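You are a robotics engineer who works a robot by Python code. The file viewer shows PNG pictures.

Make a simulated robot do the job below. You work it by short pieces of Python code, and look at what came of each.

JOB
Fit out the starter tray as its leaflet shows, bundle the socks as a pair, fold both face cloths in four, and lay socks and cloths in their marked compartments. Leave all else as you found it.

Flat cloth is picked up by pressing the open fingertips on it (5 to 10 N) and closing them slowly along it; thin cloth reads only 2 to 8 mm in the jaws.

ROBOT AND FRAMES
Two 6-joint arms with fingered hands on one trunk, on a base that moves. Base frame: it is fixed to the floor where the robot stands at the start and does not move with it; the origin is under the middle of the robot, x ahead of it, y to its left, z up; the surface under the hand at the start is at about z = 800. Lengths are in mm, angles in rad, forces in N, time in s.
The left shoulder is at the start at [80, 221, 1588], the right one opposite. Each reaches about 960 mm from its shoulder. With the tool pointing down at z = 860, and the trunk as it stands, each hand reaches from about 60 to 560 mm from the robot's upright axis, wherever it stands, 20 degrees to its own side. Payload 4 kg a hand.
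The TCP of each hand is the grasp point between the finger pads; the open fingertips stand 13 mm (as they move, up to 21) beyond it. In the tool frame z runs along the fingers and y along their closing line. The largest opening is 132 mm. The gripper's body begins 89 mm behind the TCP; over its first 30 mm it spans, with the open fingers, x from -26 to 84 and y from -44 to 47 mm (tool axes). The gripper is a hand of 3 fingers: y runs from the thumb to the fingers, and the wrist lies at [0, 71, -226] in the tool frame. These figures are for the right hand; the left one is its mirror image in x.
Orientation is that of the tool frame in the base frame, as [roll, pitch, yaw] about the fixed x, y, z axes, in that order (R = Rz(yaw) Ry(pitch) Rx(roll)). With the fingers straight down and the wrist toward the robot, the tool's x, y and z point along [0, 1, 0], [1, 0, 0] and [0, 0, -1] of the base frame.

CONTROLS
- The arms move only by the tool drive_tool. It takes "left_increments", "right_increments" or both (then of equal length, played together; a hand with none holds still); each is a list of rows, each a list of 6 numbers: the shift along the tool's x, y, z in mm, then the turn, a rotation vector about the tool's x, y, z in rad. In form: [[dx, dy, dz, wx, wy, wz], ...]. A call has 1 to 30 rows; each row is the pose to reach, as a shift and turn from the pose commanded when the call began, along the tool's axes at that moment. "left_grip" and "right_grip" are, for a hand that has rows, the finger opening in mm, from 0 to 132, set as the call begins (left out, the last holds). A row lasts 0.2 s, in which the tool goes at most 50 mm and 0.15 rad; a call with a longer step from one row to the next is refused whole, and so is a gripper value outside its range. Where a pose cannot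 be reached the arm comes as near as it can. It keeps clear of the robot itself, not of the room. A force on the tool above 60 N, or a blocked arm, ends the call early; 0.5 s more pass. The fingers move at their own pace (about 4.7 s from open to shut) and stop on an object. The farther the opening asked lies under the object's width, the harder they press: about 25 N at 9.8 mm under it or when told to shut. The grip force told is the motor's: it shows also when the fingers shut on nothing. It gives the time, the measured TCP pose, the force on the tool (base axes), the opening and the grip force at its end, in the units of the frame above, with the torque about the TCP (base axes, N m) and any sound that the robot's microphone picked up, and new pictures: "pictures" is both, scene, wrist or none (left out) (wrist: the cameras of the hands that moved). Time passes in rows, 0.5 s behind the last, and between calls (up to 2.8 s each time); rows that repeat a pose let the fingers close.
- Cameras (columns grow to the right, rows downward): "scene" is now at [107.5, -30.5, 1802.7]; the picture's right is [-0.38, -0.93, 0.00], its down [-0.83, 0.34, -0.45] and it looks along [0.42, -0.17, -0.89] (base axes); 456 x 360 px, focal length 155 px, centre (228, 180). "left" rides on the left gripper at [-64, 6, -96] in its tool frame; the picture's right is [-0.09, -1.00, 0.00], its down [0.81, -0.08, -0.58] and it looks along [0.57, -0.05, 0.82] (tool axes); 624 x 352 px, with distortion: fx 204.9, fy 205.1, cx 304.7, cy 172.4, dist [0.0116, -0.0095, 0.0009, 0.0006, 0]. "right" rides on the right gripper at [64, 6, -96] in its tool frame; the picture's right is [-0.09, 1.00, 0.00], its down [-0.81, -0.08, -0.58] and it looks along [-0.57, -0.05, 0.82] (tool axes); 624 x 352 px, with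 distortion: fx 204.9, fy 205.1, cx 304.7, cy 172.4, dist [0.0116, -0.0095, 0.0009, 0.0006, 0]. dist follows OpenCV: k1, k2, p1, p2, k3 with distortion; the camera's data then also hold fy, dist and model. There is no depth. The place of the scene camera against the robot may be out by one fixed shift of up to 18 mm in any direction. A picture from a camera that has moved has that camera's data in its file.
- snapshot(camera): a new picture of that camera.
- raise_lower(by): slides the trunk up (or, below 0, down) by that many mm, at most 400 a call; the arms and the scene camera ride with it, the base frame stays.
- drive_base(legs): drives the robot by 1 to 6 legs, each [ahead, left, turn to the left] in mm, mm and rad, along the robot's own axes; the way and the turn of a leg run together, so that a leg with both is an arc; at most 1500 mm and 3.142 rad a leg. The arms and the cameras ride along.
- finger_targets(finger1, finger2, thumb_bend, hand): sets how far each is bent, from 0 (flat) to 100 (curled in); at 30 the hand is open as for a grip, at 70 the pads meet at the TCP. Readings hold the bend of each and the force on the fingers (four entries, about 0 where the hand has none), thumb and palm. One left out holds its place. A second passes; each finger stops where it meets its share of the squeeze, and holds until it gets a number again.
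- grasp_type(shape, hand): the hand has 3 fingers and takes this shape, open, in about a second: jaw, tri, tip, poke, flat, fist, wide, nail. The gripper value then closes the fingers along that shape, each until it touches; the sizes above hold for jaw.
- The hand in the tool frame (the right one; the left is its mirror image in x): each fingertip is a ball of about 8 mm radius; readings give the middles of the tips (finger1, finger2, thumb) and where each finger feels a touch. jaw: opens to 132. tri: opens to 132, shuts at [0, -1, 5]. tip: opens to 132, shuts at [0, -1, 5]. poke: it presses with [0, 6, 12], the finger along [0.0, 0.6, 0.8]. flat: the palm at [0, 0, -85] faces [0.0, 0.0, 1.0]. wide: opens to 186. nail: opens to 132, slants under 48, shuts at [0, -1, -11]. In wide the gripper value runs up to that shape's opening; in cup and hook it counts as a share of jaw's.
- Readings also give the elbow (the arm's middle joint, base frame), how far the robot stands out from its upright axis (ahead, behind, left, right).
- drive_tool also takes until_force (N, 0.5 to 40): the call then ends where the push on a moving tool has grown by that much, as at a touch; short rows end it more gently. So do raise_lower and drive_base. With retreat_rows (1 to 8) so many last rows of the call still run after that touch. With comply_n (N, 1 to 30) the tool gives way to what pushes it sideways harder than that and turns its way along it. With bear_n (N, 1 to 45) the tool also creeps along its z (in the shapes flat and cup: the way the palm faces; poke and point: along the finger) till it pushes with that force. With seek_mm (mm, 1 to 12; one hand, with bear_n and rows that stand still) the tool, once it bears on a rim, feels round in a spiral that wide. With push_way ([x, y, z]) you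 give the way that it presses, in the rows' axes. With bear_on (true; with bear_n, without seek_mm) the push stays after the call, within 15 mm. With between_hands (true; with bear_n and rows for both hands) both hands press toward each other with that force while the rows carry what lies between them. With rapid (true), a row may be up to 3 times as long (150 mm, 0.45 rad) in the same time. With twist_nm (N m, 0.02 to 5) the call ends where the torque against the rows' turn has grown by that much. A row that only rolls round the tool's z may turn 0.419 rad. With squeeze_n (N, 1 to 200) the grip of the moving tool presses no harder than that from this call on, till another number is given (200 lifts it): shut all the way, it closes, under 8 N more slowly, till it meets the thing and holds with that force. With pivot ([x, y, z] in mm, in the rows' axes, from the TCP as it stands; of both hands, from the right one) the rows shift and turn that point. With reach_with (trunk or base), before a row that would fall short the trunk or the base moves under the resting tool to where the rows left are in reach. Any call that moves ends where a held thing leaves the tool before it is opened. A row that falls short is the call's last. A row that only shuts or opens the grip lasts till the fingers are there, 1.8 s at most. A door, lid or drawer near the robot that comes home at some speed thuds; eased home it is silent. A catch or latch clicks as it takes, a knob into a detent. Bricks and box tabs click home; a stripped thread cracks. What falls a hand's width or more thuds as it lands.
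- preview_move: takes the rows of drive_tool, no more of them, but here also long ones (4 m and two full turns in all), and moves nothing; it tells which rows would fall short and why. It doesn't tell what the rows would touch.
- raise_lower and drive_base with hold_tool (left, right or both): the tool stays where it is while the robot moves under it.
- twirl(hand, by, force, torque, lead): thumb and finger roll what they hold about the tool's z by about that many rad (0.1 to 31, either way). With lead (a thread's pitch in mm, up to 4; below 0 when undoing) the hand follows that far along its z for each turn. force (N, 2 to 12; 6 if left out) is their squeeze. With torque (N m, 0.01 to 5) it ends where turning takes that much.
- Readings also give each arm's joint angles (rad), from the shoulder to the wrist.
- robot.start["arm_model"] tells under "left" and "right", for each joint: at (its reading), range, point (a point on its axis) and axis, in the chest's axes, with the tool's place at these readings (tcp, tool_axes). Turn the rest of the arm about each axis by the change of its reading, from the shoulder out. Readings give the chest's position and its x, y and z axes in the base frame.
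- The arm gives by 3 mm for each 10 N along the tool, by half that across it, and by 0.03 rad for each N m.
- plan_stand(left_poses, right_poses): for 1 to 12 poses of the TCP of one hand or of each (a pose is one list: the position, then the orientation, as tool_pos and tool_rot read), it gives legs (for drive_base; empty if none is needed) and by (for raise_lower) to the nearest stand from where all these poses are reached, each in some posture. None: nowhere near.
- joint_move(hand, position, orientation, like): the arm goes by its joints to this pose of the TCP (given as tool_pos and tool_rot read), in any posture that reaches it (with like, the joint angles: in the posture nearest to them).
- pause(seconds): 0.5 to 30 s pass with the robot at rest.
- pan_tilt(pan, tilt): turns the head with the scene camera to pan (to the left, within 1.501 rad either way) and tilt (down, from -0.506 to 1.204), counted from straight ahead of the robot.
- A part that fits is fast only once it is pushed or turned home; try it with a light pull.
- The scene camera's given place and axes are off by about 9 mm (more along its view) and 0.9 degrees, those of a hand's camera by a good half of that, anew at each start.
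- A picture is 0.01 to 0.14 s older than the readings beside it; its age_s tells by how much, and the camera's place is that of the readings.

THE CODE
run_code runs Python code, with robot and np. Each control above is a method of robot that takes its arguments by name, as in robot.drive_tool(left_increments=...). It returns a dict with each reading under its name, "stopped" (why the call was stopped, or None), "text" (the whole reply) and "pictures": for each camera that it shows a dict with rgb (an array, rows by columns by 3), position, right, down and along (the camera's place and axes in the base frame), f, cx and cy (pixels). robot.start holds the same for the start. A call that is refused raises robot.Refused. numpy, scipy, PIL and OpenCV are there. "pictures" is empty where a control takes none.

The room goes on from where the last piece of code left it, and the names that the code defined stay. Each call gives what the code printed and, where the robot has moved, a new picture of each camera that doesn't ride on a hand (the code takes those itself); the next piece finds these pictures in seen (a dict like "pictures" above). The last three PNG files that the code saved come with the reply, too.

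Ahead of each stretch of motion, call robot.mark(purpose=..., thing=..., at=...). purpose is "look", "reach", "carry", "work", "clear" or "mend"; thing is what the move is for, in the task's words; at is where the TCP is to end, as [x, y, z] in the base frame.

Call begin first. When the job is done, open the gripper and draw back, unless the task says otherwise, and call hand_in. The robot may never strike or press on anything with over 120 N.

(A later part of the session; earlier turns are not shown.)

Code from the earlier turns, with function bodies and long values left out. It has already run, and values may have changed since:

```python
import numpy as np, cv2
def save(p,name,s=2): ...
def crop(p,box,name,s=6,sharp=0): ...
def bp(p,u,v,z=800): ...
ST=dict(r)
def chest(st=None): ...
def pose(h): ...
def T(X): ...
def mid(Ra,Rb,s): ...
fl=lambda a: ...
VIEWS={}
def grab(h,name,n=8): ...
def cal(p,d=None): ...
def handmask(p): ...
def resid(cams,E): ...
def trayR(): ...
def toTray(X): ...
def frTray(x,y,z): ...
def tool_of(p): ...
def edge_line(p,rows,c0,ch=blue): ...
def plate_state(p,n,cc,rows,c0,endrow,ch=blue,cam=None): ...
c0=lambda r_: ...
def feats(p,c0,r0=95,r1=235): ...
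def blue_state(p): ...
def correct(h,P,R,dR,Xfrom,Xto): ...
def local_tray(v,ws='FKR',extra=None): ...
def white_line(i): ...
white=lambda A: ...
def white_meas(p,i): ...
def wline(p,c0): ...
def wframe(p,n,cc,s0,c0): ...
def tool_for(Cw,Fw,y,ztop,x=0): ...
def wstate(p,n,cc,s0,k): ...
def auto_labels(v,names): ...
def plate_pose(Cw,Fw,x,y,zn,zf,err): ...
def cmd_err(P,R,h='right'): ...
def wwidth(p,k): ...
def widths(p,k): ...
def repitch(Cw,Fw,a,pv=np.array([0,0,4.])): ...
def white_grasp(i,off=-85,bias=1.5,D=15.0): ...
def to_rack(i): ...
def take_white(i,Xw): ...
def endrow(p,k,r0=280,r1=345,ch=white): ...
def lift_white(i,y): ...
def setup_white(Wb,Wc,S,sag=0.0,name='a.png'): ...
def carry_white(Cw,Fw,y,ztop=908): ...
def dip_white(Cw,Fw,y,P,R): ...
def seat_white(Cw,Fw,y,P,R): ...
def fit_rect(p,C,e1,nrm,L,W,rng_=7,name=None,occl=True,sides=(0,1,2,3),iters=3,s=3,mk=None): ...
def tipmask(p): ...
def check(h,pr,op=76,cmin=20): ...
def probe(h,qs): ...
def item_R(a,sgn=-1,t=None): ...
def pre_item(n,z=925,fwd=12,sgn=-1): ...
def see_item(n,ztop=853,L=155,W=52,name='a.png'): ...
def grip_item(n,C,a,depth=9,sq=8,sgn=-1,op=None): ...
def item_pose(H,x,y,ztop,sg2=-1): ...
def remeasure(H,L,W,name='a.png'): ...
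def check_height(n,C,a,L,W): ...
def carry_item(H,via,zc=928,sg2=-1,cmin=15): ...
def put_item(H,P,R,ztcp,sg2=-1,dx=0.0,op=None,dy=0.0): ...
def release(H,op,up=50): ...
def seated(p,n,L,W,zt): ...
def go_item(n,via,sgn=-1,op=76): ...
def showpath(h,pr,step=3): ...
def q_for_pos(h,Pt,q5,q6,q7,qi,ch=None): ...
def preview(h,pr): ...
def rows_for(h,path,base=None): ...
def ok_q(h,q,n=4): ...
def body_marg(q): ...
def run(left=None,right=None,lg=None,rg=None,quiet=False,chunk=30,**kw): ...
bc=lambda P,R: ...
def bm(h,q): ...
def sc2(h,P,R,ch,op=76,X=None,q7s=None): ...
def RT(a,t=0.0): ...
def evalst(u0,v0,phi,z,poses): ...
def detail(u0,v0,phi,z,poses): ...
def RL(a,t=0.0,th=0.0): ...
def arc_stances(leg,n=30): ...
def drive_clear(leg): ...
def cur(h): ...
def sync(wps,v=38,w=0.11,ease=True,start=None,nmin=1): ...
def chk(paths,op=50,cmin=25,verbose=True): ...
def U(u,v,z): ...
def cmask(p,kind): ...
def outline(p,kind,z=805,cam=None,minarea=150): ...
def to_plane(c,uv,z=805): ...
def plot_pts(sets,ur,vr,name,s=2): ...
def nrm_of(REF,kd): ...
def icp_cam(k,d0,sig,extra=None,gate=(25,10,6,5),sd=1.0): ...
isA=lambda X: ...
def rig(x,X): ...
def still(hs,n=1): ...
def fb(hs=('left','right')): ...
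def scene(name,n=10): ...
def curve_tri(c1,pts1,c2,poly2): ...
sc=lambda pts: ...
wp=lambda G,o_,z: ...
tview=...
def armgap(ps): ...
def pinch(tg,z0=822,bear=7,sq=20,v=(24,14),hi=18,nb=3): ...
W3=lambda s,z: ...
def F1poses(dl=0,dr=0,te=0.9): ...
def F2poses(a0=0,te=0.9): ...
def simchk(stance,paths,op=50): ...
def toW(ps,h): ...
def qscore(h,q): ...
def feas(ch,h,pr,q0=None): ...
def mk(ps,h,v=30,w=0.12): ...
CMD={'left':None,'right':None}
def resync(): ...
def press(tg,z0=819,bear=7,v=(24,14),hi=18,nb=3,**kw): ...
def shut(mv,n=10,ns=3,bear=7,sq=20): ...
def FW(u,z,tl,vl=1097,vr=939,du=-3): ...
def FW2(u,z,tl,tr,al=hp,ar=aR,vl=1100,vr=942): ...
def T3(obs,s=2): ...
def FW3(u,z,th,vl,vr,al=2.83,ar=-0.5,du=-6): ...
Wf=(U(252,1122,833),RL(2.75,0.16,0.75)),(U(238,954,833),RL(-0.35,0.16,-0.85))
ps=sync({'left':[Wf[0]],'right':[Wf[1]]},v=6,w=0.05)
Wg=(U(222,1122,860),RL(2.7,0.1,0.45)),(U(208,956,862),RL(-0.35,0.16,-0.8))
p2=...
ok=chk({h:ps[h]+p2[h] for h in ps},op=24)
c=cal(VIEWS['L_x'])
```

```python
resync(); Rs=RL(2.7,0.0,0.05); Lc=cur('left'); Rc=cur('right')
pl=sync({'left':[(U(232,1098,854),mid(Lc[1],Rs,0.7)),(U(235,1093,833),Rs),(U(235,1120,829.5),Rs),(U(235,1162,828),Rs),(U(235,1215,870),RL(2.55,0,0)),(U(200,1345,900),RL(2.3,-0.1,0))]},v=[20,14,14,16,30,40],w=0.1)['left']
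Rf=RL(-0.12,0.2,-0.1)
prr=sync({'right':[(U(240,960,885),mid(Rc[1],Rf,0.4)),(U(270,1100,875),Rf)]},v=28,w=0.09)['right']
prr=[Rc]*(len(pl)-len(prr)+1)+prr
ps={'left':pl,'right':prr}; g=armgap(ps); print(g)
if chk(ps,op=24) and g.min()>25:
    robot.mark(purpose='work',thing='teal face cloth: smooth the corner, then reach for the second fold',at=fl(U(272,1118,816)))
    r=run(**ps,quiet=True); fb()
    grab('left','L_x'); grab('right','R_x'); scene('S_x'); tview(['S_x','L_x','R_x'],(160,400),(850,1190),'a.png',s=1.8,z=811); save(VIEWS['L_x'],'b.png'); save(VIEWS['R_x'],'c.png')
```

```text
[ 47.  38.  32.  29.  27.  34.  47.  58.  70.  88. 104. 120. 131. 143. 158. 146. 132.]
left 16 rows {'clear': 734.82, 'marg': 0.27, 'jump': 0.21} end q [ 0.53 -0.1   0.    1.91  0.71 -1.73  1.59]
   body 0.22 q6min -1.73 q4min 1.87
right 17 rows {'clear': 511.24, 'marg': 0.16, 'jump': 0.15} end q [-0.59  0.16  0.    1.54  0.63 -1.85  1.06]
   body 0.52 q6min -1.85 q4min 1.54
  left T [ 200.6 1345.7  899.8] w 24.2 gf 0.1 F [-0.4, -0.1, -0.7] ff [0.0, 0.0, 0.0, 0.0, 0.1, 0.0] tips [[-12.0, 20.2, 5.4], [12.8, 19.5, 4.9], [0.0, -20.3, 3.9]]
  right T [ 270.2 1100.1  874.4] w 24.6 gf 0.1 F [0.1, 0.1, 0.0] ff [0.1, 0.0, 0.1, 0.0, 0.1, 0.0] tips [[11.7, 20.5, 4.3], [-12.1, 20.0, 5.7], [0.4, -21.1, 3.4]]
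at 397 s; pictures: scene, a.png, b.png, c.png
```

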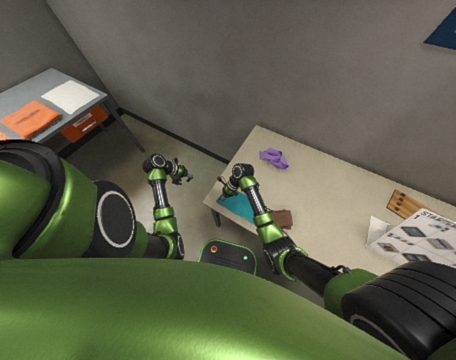

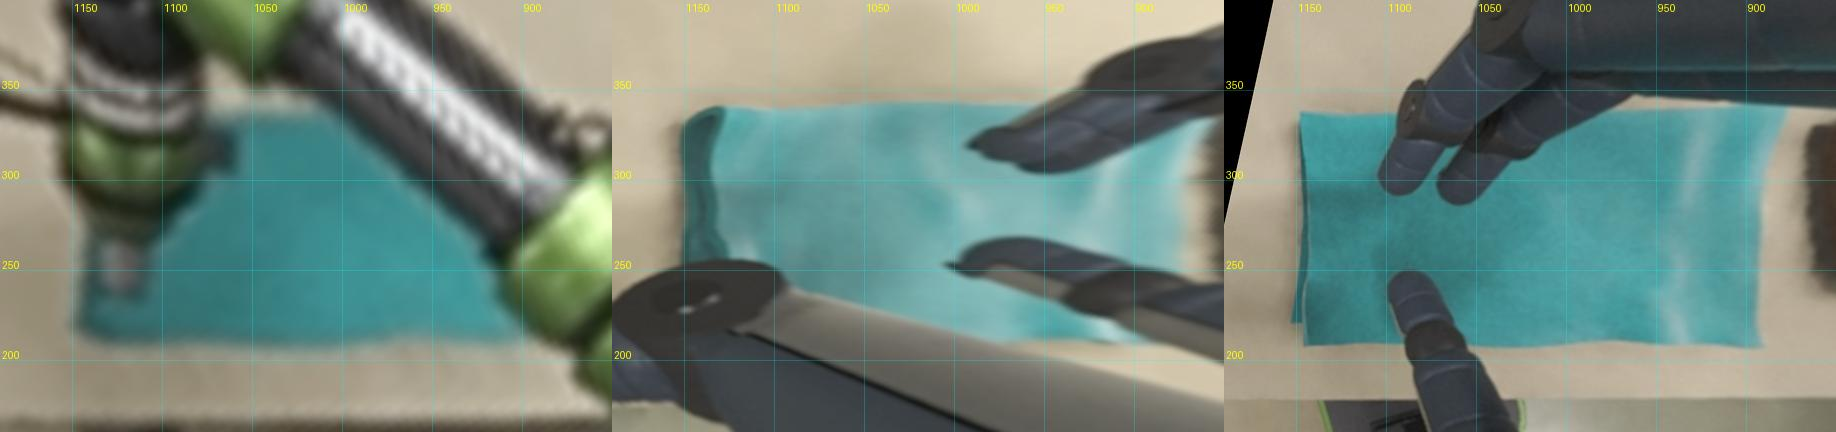

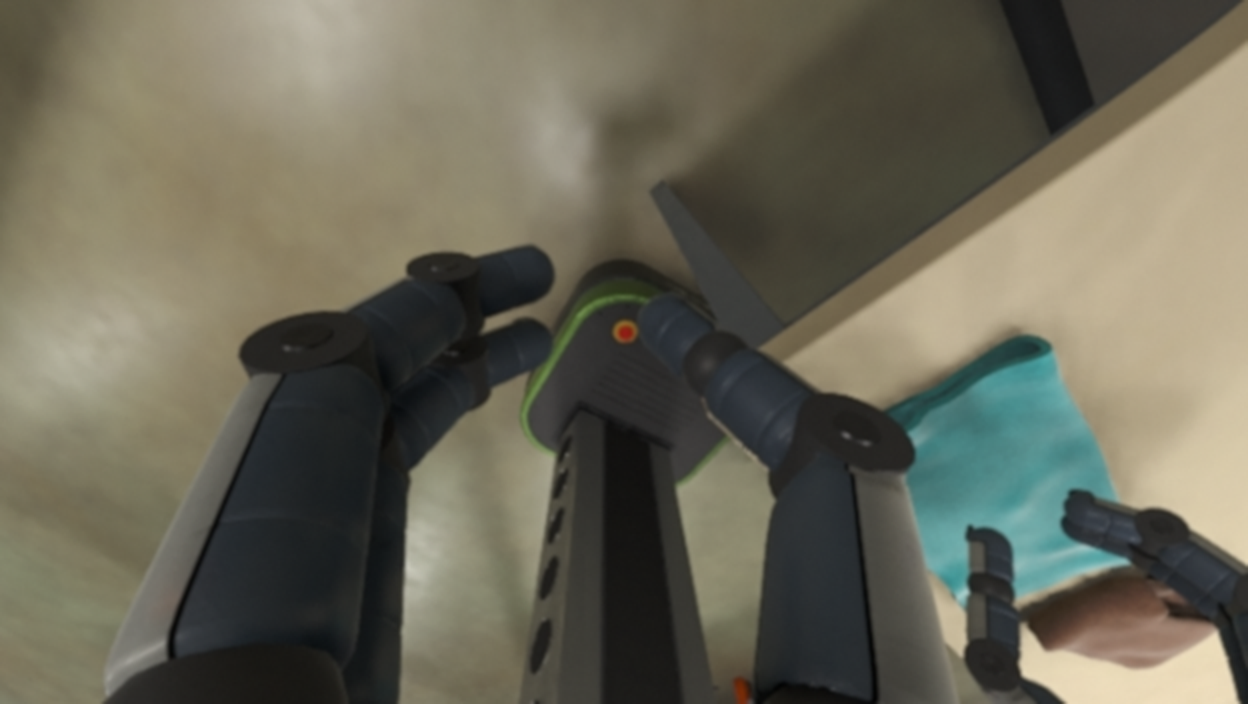

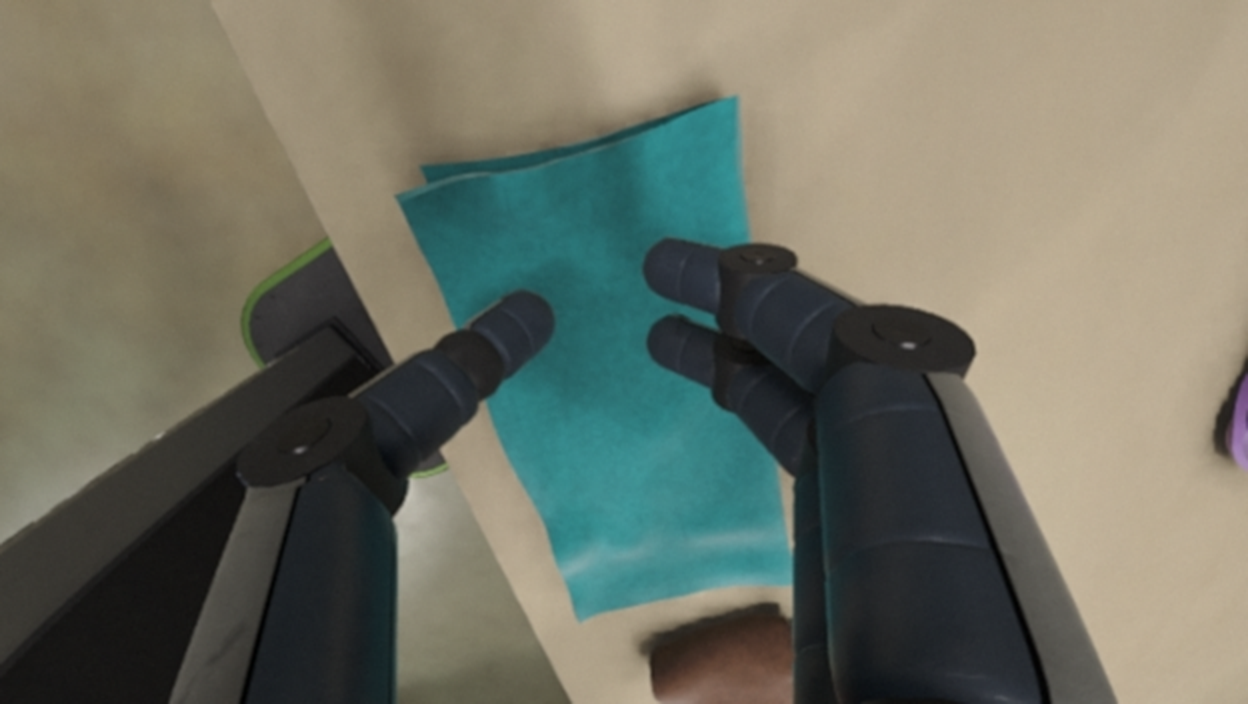

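```python
resync(); a2=-0.06; G=np.array([272.5,1124.])
W4=lambda s,z,t,a=a2,du=0:(U(G[0]+du,G[1]-s,z),RT(a,t))
fold2=[W4(2,838,0.12),W4(25,878,0.42),W4(80,905,0.78),W4(120,885,1.05),W4(142,852,1.25)]
for a in (0,-0.06,-0.15):
    f2=[W4(0,816,0.02,a)]+[(P,RT(a,t)) for (P,_),t in zip(fold2,(0.12,0.42,0.78,1.05,1.25))]
    pr=[f2[0]]+sync({'right':f2[1:]},v=20,w=0.08,start={'right':f2[0]})['right']; s,qs=feas(chest(),'right',pr); print(a,round(s,1),qs[0].round(2),qs[-1].round(2),np.round([qscore('right',q) for q in qs],1))
```

```text
0 0.4 [-0.63  0.41  0.    1.02  0.57 -1.84  0.94] [ 0.11 -0.06  0.    1.26  1.12 -1.96 -0.32] [1.4 1.3 1.1 1.  1.  1.  1.  1.  1.  0.9 0.8 0.8 0.7 0.7 0.6 0.5 0.4 0.4]
-0.06 0.8 [-0.63  0.39  0.    1.04  0.59 -1.81  1.  ] [ 0.11 -0.1   0.    1.3   1.15 -1.91 -0.3 ] [1.6 1.5 1.3 1.3 1.3 1.3 1.3 1.4 1.3 1.3 1.3 1.2 1.2 1.1 1.  0.9 0.8 0.8]
-0.15 1.4 [-0.62  0.37  0.    1.07  0.62 -1.77  1.07] [ 0.11 -0.15  0.    1.35  1.19 -1.84 -0.26] [2.  1.8 1.7 1.7 1.7 1.8 1.9 1.9 2.  2.  1.9 1.9 1.9 1.8 1.7 1.6 1.5 1.4]
at 397 s; pictures: none, as the robot has not moved
```

```python
Rg=RT(a2,0.02)
ps=sync({'right':[(U(G[0],G[1]-4,850),mid(cur('right')[1],Rg,0.9)),(U(*G,838),Rg)]},v=5,w=0.02,nmin=15); print(len(ps['right'])); assert chk(ps,op=132)
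r=run(**ps,rg=132,quiet=True); fb(('right',)); grab('right','R_x'); save(VIEWS['R_x'],'a.png')
c=cal(VIEWS['R_x']); P,R_=pose('right'); print([T(P+R_@np.array(t_)).round(1) for t_ in ST['right_fingertips']])
tview(['R_x'],(160,400),(1000,1190),'b.png',s=3,z=810)
```

```text
16
right 16 rows {'clear': 552.55, 'marg': 0.11, 'jump': 0.03} end q [-0.63  0.38  0.    1.13  0.6  -1.87  1.04]
   body 1.02 q6min -1.9 q4min 1.13
  right T [ 272.5 1123.9  837.6] w 131.4 gf 0.0 F [-0.4, 0.4, -0.4] ff [0.0, 0.0, 0.0, 0.1, 0.1, 0.0] tips [[11.5, 73.7, 4.5], [-12.3, 72.5, 5.1], [-0.2, -75.5, 3.6]]
[array([ 346.8, 1130.6,  833.3]), array([ 344. , 1106.9,  832.2]), array([ 197.1, 1128.9,  834. ])]
at 401 s; pictures: scene, a.png, b.png
```

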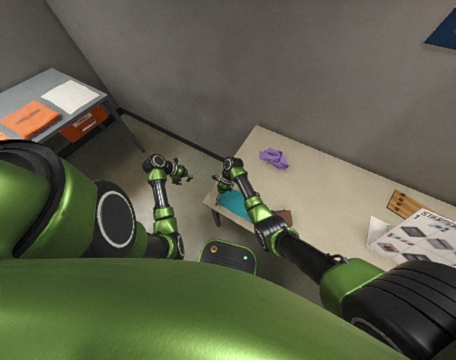

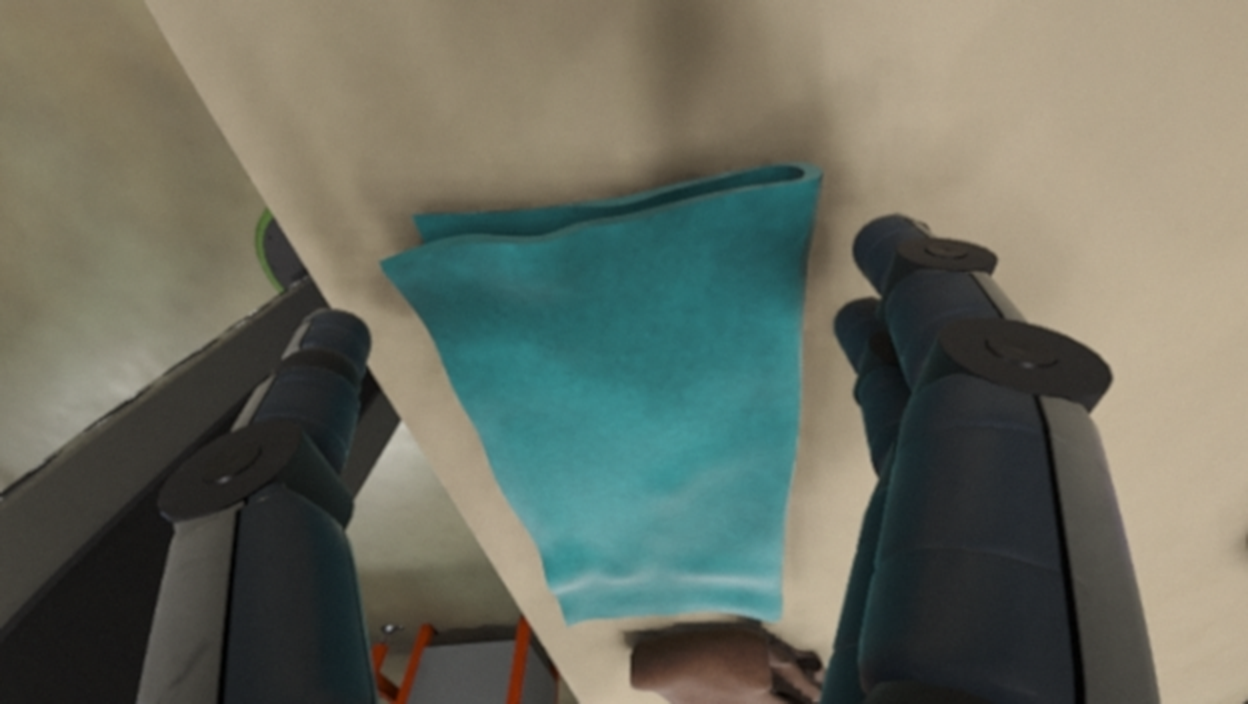

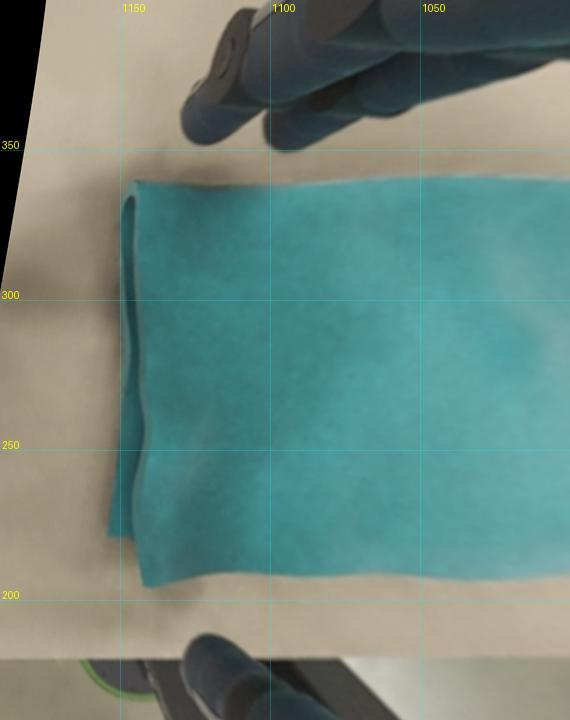

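```python
G=np.array([273.8,1124.])
r=run(**sync({'right':[(U(*G,817.5),Rg)]},v=9),quiet=True)
r=run(**still(('right',),3),bear_n=4,quiet=True); fb(('right',))
r=run(**still(('right',),20),rg=0,bear_n=4,squeeze_n=20,quiet=True); fb(('right',)); print(r['time'],r['stopped'])
P,R_=pose('right'); CMD['right']=(P+R_[:,2]*0.3*ST['right_force'][2],R_)
save(grab('right','R_x'),'a.png'); p=grab('left','L_x'); crop(p,(400,130,624,352),'b.png',4)
```

```text
right T [ 273.6 1123.8  812.9] w 131.4 gf 0.0 F [-0.1, 0.4, 0.4] ff [0.1, 0.2, 0.0, 0.0, 0.2, 0.0] tips [[11.5, 73.7, 4.5], [-11.7, 74.1, 4.5], [-0.2, -75.5, 3.6]]
  right T [ 273.  1123.6  813.9] w 18.3 gf 20.2 F [-1.3, -0.4, 4.6] ff [0.0, 0.2, 0.1, 0.0, 0.0, 0.0] tips [[11.8, 23.5, 5.4], [-12.0, 25.3, 5.0], [0.5, -2.3, -0.3]]
411.2 None
at 411 s; pictures: scene, a.png, b.png
```

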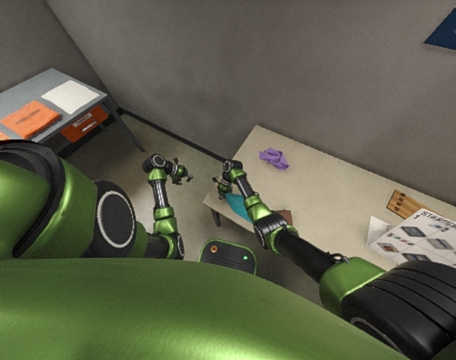

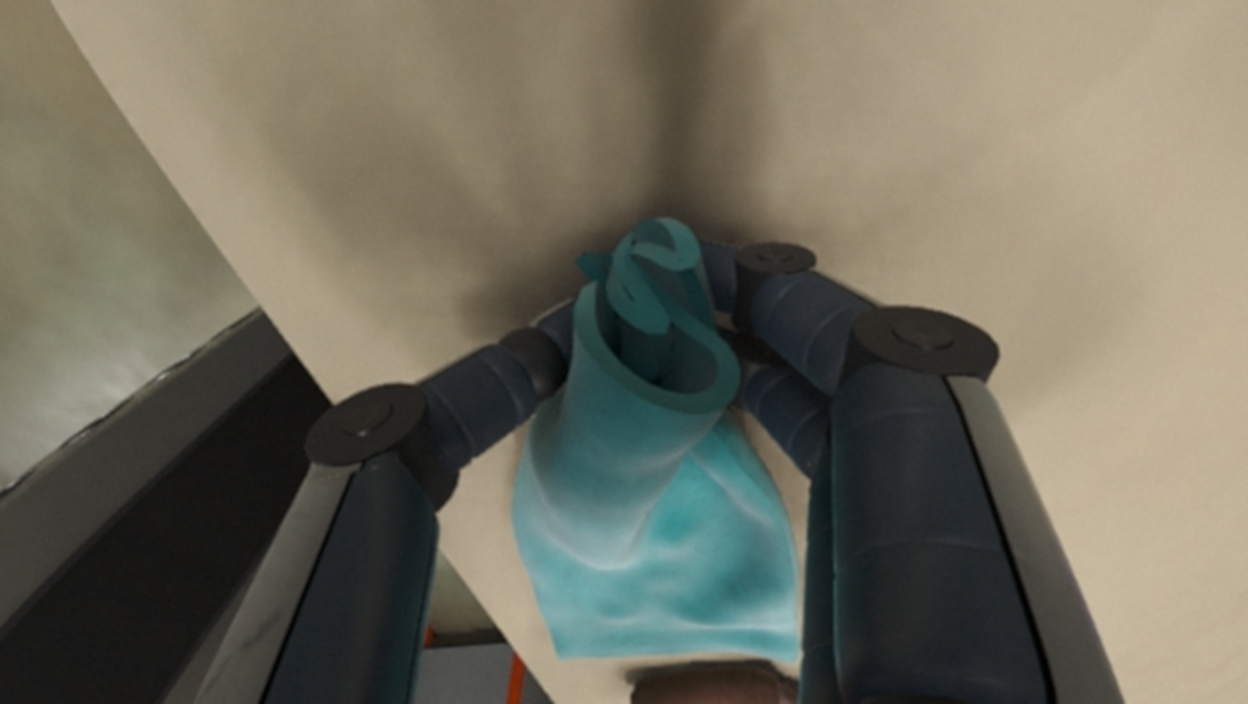

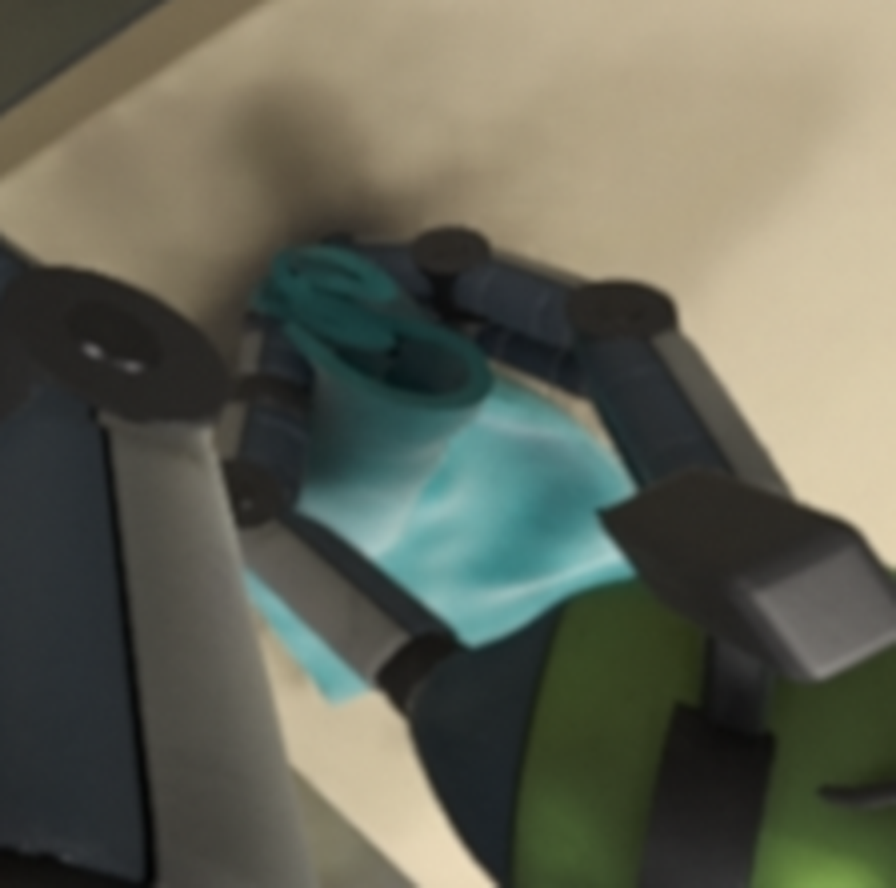

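```python
robot.mark(purpose='work',thing='teal face cloth: second fold',at=fl(U(264,985,850)))
ps=sync({'right':[W4(3,838,0.14,du=-3),W4(28,880,0.45,du=-7),W4(85,908,0.85,du=-10),W4(118,884,1.1,du=-10)]},v=[14,20,22,18],w=0.08)
if chk(ps,op=20): r=run(**ps,quiet=True); fb(('right',))
grab('right','R_x'); grab('left','L_x'); scene('S_x'); tview(['S_x','L_x','R_x'],(160,400),(850,1190),'a.png',s=1.8,z=810); save(VIEWS['R_x'],'c.png'); crop(VIEWS['L_x'],(400,130,624,352),'b.png',4)
```

```text
right 15 rows {'clear': 429.61, 'marg': 0.14, 'jump': 0.13} end q [-0.01 -0.16  0.    1.56  1.14 -1.87  0.  ]
   body 0.66 q6min -1.87 q4min 1.09
  right T [ 265.3 1006.   884.2] w 17.9 gf 20.3 F [0.8, -4.0, 1.0] ff [0.0, 0.0, 0.1, 0.1, 0.1, 0.0] tips [[11.8, 23.5, 5.4], [-12.3, 24.0, 4.9], [0.5, -2.3, -0.3]]
at 415 s; pictures: scene, a.png, c.png, b.png
```

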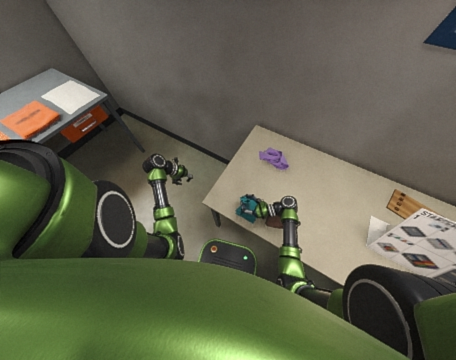

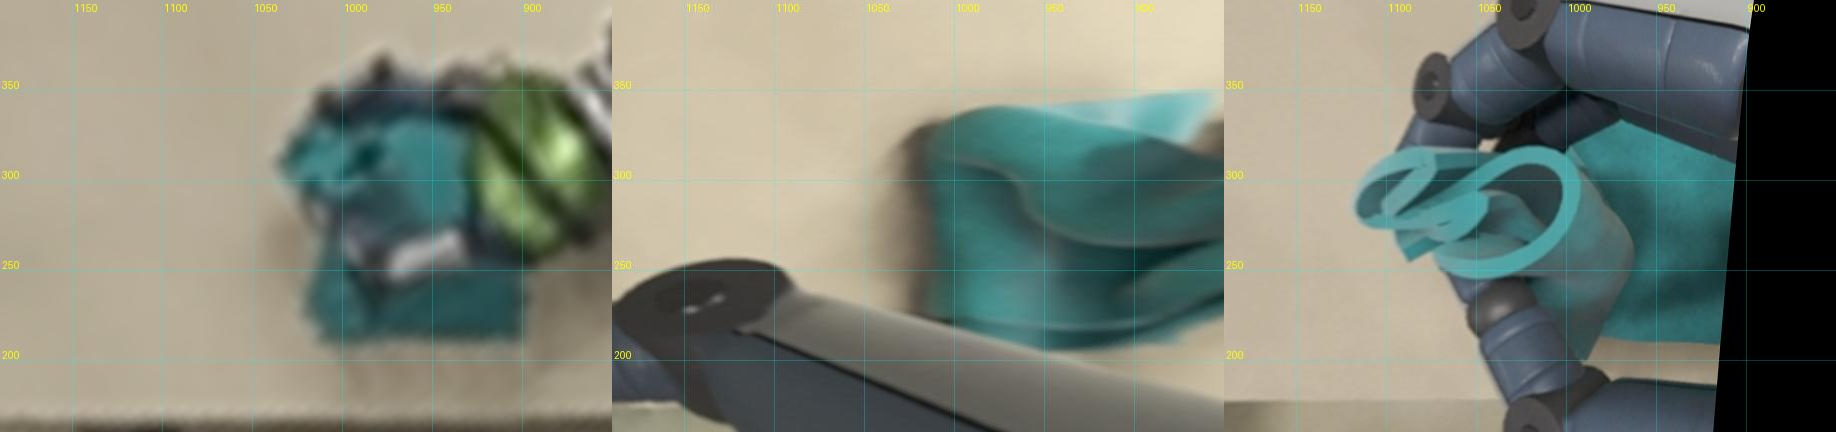

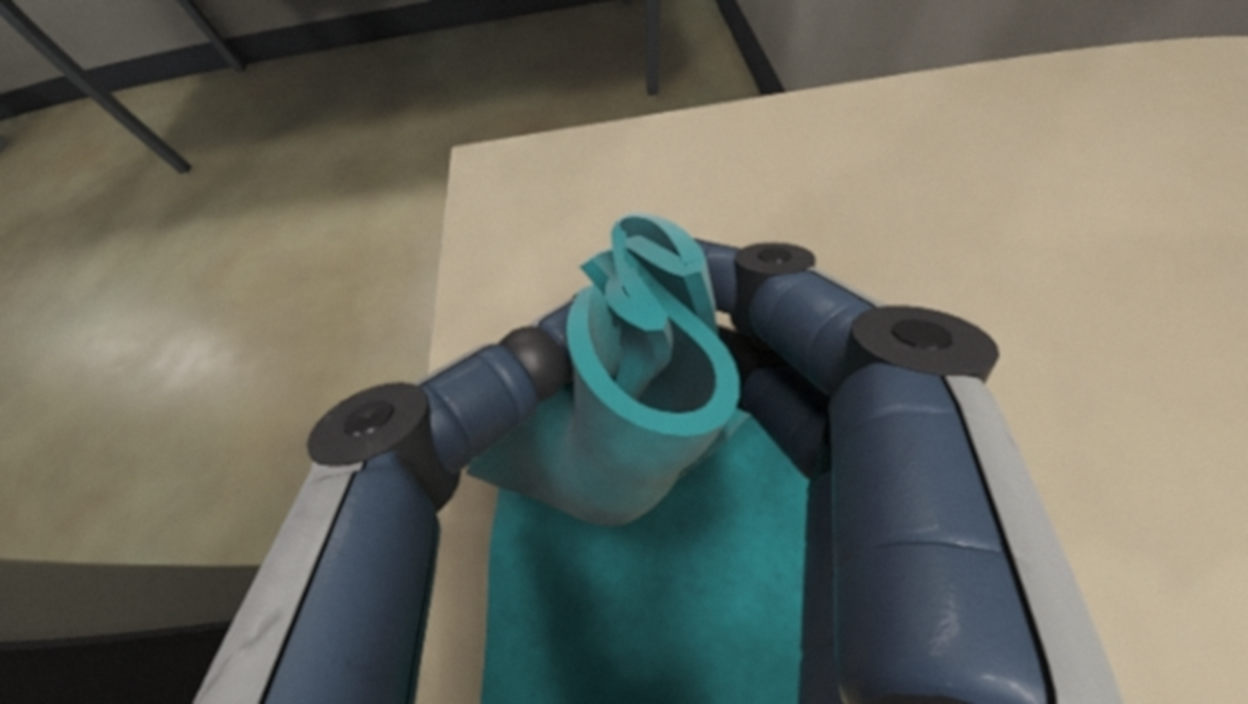

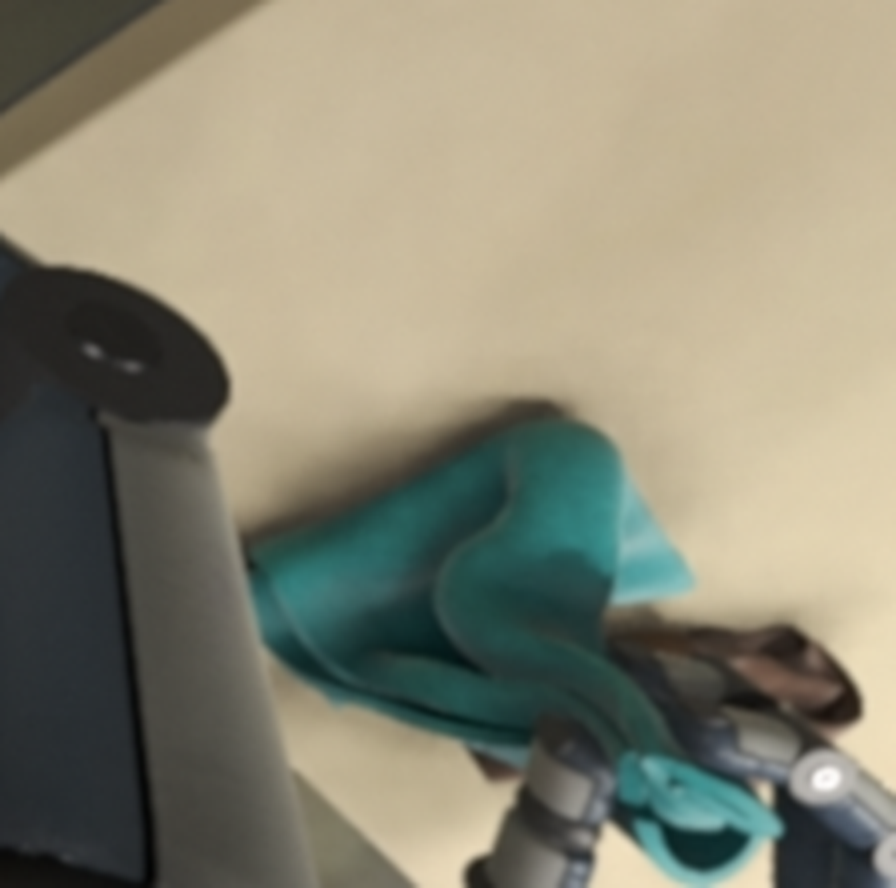

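```python
ps=sync({'right':[W4(130,866,1.22,a=-0.1,du=-10),W4(138,850,1.33,a=-0.14,du=-10)]},v=12,w=0.06)
if chk(ps,op=20): r=run(**ps,quiet=True); fb(('right',))
grab('right','R_x'); grab('left','L_x'); scene('S_x'); tview(['S_x','L_x'],(160,400),(850,1100),'a.png',s=2.6,z=812); save(VIEWS['R_x'],'c.png'); crop(VIEWS['L_x'],(400,130,624,352),'b.png',4)
```

```text
right 6 rows {'clear': 382.5, 'marg': 0.14, 'jump': 0.07} end q [ 0.11 -0.14  0.    1.28  1.23 -1.84 -0.36]
   body 0.63 q6min -1.87 q4min 1.28
  right T [265.2 986.4 850.7] w 17.6 gf 19.9 F [1.3, -4.5, 3.1] ff [0.0, 0.0, 0.0, 0.0, 0.1, 0.1] tips [[11.8, 23.5, 5.4], [-12.3, 24.0, 4.9], [0.5, -2.3, -0.3]]
at 430 s; pictures: scene, a.png, c.png, b.png
```

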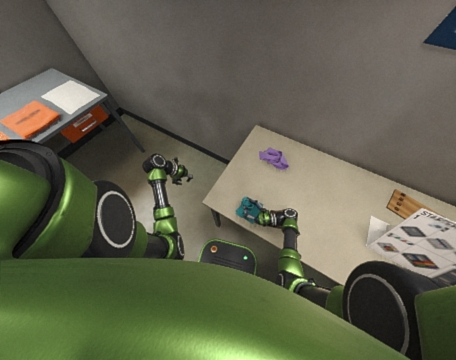

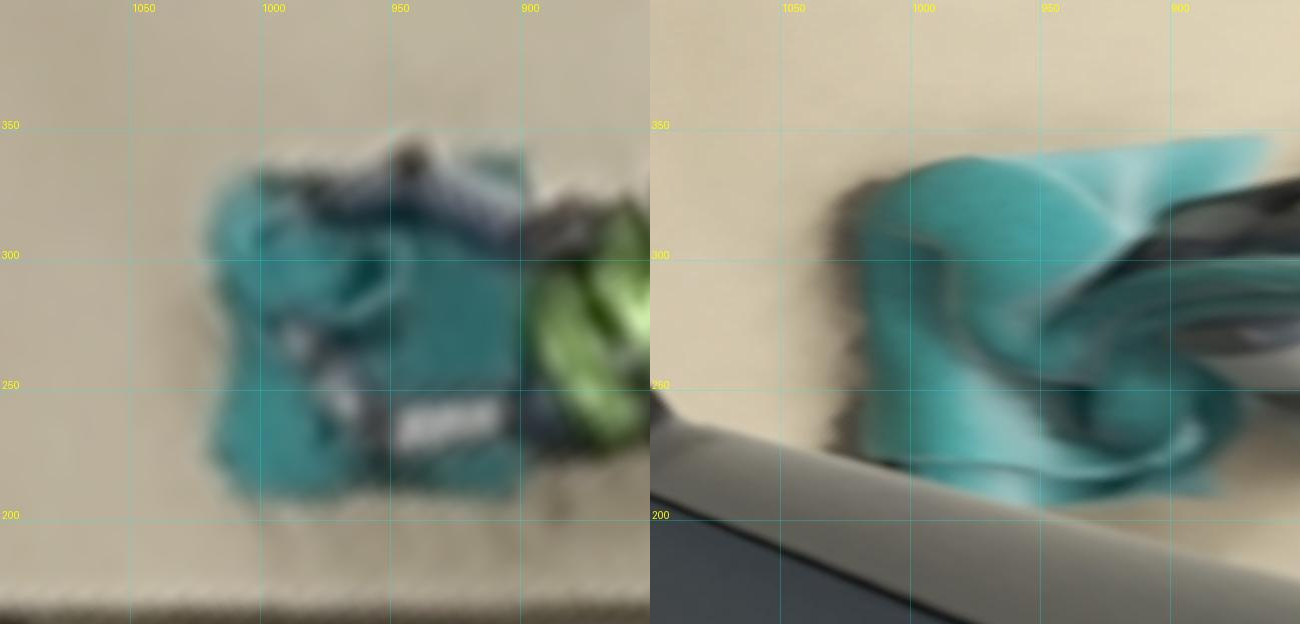

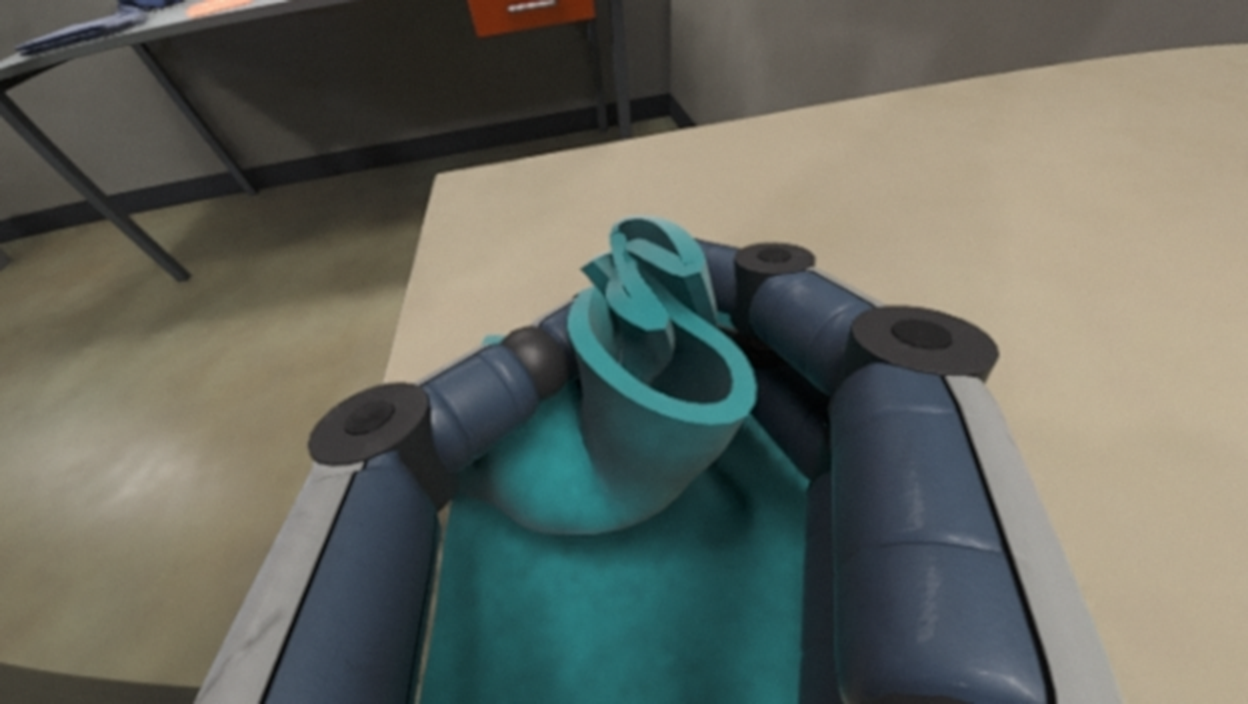

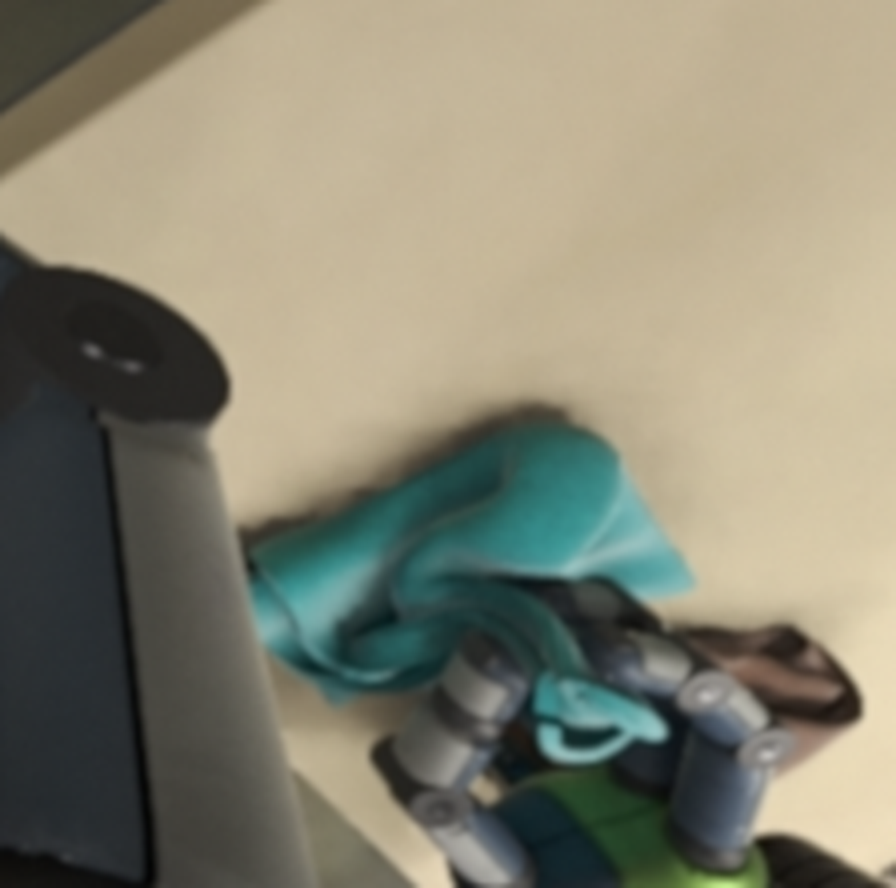

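```python
resync(); P,R_=cur('right'); dv=U(0,-1,0)-U(0,0,0)
r=run(right=[(P+8*dv-[0,0,2],R_),(P+16*dv-[0,0,3],R_)],quiet=True); P,R_=cur('right')
pr=[(P+dv*s,R_) for s in (2,4,6,8,10,12,14,15,16,17,18,18,18,18,18)]
if chk({'right':pr},op=120,verbose=False):
    robot.mark(purpose='clear',thing='teal face cloth',at=fl(P+18*dv)); r=run(right=pr,rg=118,quiet=True); fb(('right',))
grab('right','R_x',3); grab('left','L_x',3); scene('S_x',6); tview(['S_x','L_x'],(160,400),(850,1100),'a.png',s=2.6,z=815); save(VIEWS['R_x'],'c.png'); crop(VIEWS['L_x'],(400,130,624,352),'b.png',4)
```

```text
right T [265.2 952.3 847. ] w 118.6 gf 0.1 F [0.2, -4.4, 1.2] ff [0.0, 0.1, 0.0, 0.0, 0.0, 0.0] tips [[12.5, 67.0, 5.7], [-12.0, 66.9, 5.2], [0.3, -67.4, 4.9]]
at 434 s; pictures: scene, a.png, c.png, b.png
```

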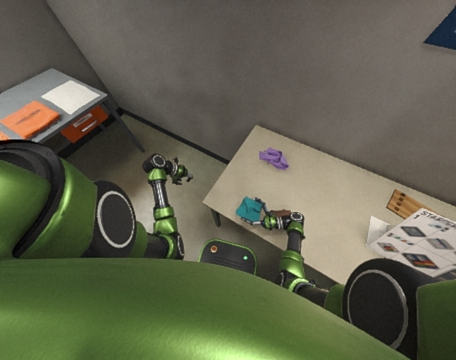

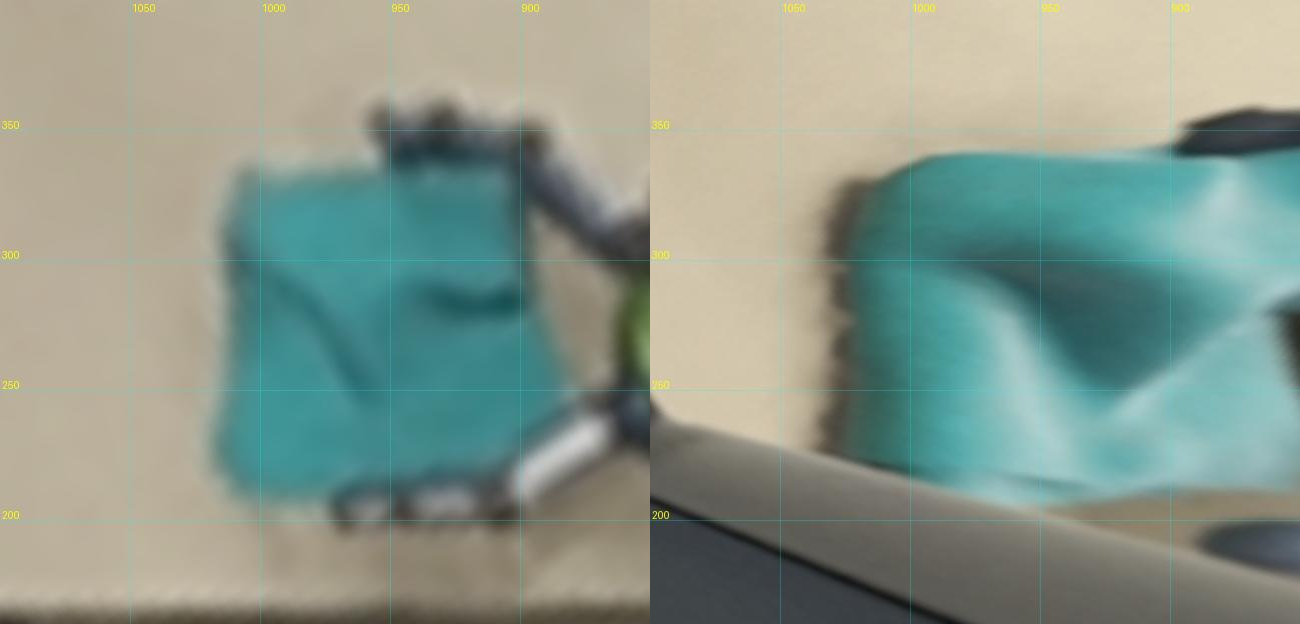

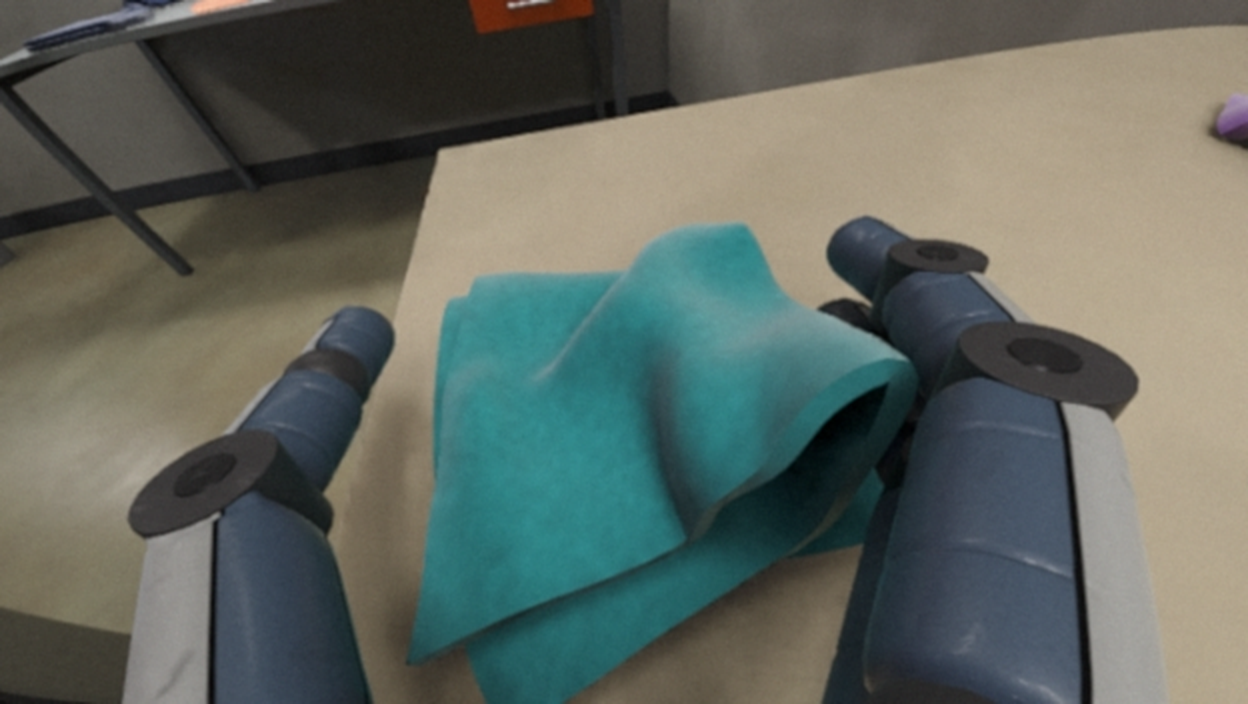

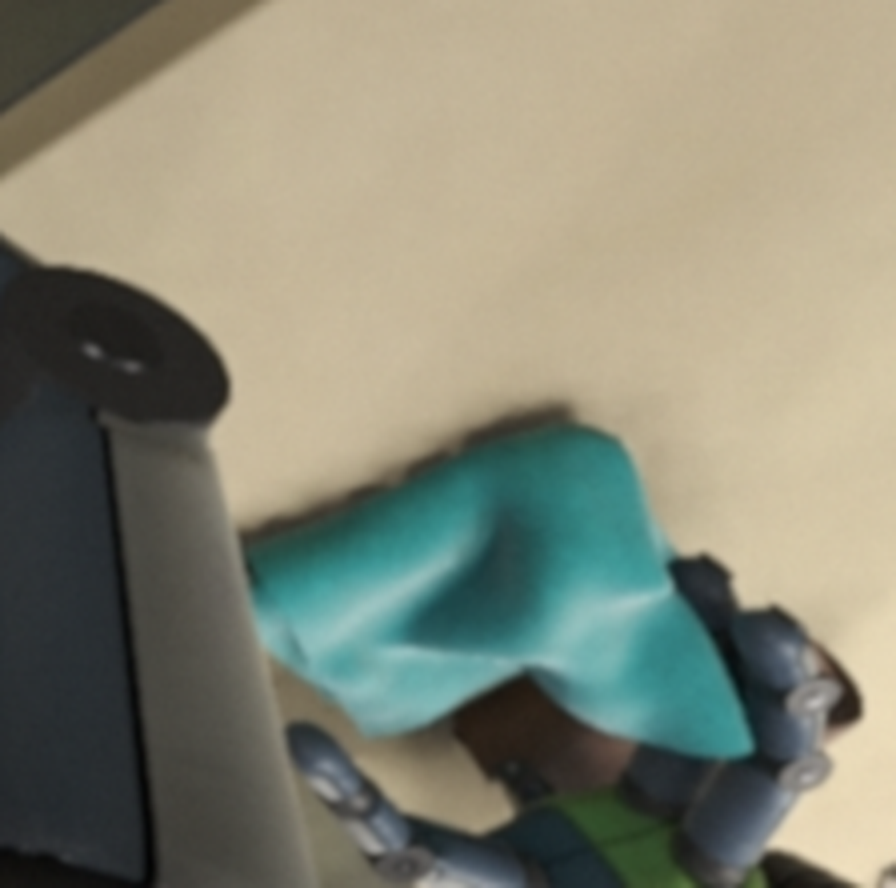

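```python
p=scene('s_a',10); g=grab('right','r_a',8)
save(g,'a.png',2)
crop(p,(130,90,330,260),'b.png',6,0.6)
tview(['s_a'],(170,920),(600,1240),'c.png',s=1.5,z=810)
fb(('right','left'))
print([np.round(T(x)) for x in ST['right_fingertips']])
print(np.round(ST['right_joints'],2) if 'right_joints' in ST else ST.keys())
```

```text
right T [265.2 952.3 847. ] w 118.6 gf 0.1 F [0.2, -4.4, 1.2] ff [0.0, 0.1, 0.0, 0.0, 0.0, 0.0] tips [[12.5, 67.0, 5.7], [-12.0, 66.9, 5.2], [0.3, -67.4, 4.9]]
  left T [ 200.9 1344.8  900.2] w 24.2 gf 0.1 F [-0.4, 0.4, -0.8] ff [0.0, 0.1, 0.0, 0.0, 0.0, 0.0] tips [[-12.0, 20.2, 5.4], [12.8, 19.5, 4.9], [0.0, -20.3, 3.9]]
[array([27., 63.,  6.]), array([ 3., 68.,  5.]), array([-14., -66.,   5.])]
dict_keys(['stopped', 'text', 'time', 'left_tool_pos', 'left_tool_rot', 'left_force', 'left_moment', 'left_grip_width', 'left_grasp_force', 'left_shape', 'left_bend', 'left_finger forces', 'left_fingertips', 'left_joint angles', 'left_elbow', 'right_tool_pos', 'right_tool_rot', 'right_force', 'right_moment', 'right_grip_width', 'right_grasp_force', 'right_shape', 'right_bend', 'right_finger forces', 'right_fingertips', 'right_joint angles', 'right_elbow', 'trunk travel left (down, up)', 'robot x, y, heading', 'stands out', 'chest position', 'chest axes', 'head pan, tilt', 'pictures', "right joints allow a turn about the tool's z of", "left joints allow a turn about the tool's z of", 'left_mean force', 'right_mean force', 'right_touch', 'left_touch'])
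at 434 s; pictures: a.png, b.png, c.png
```

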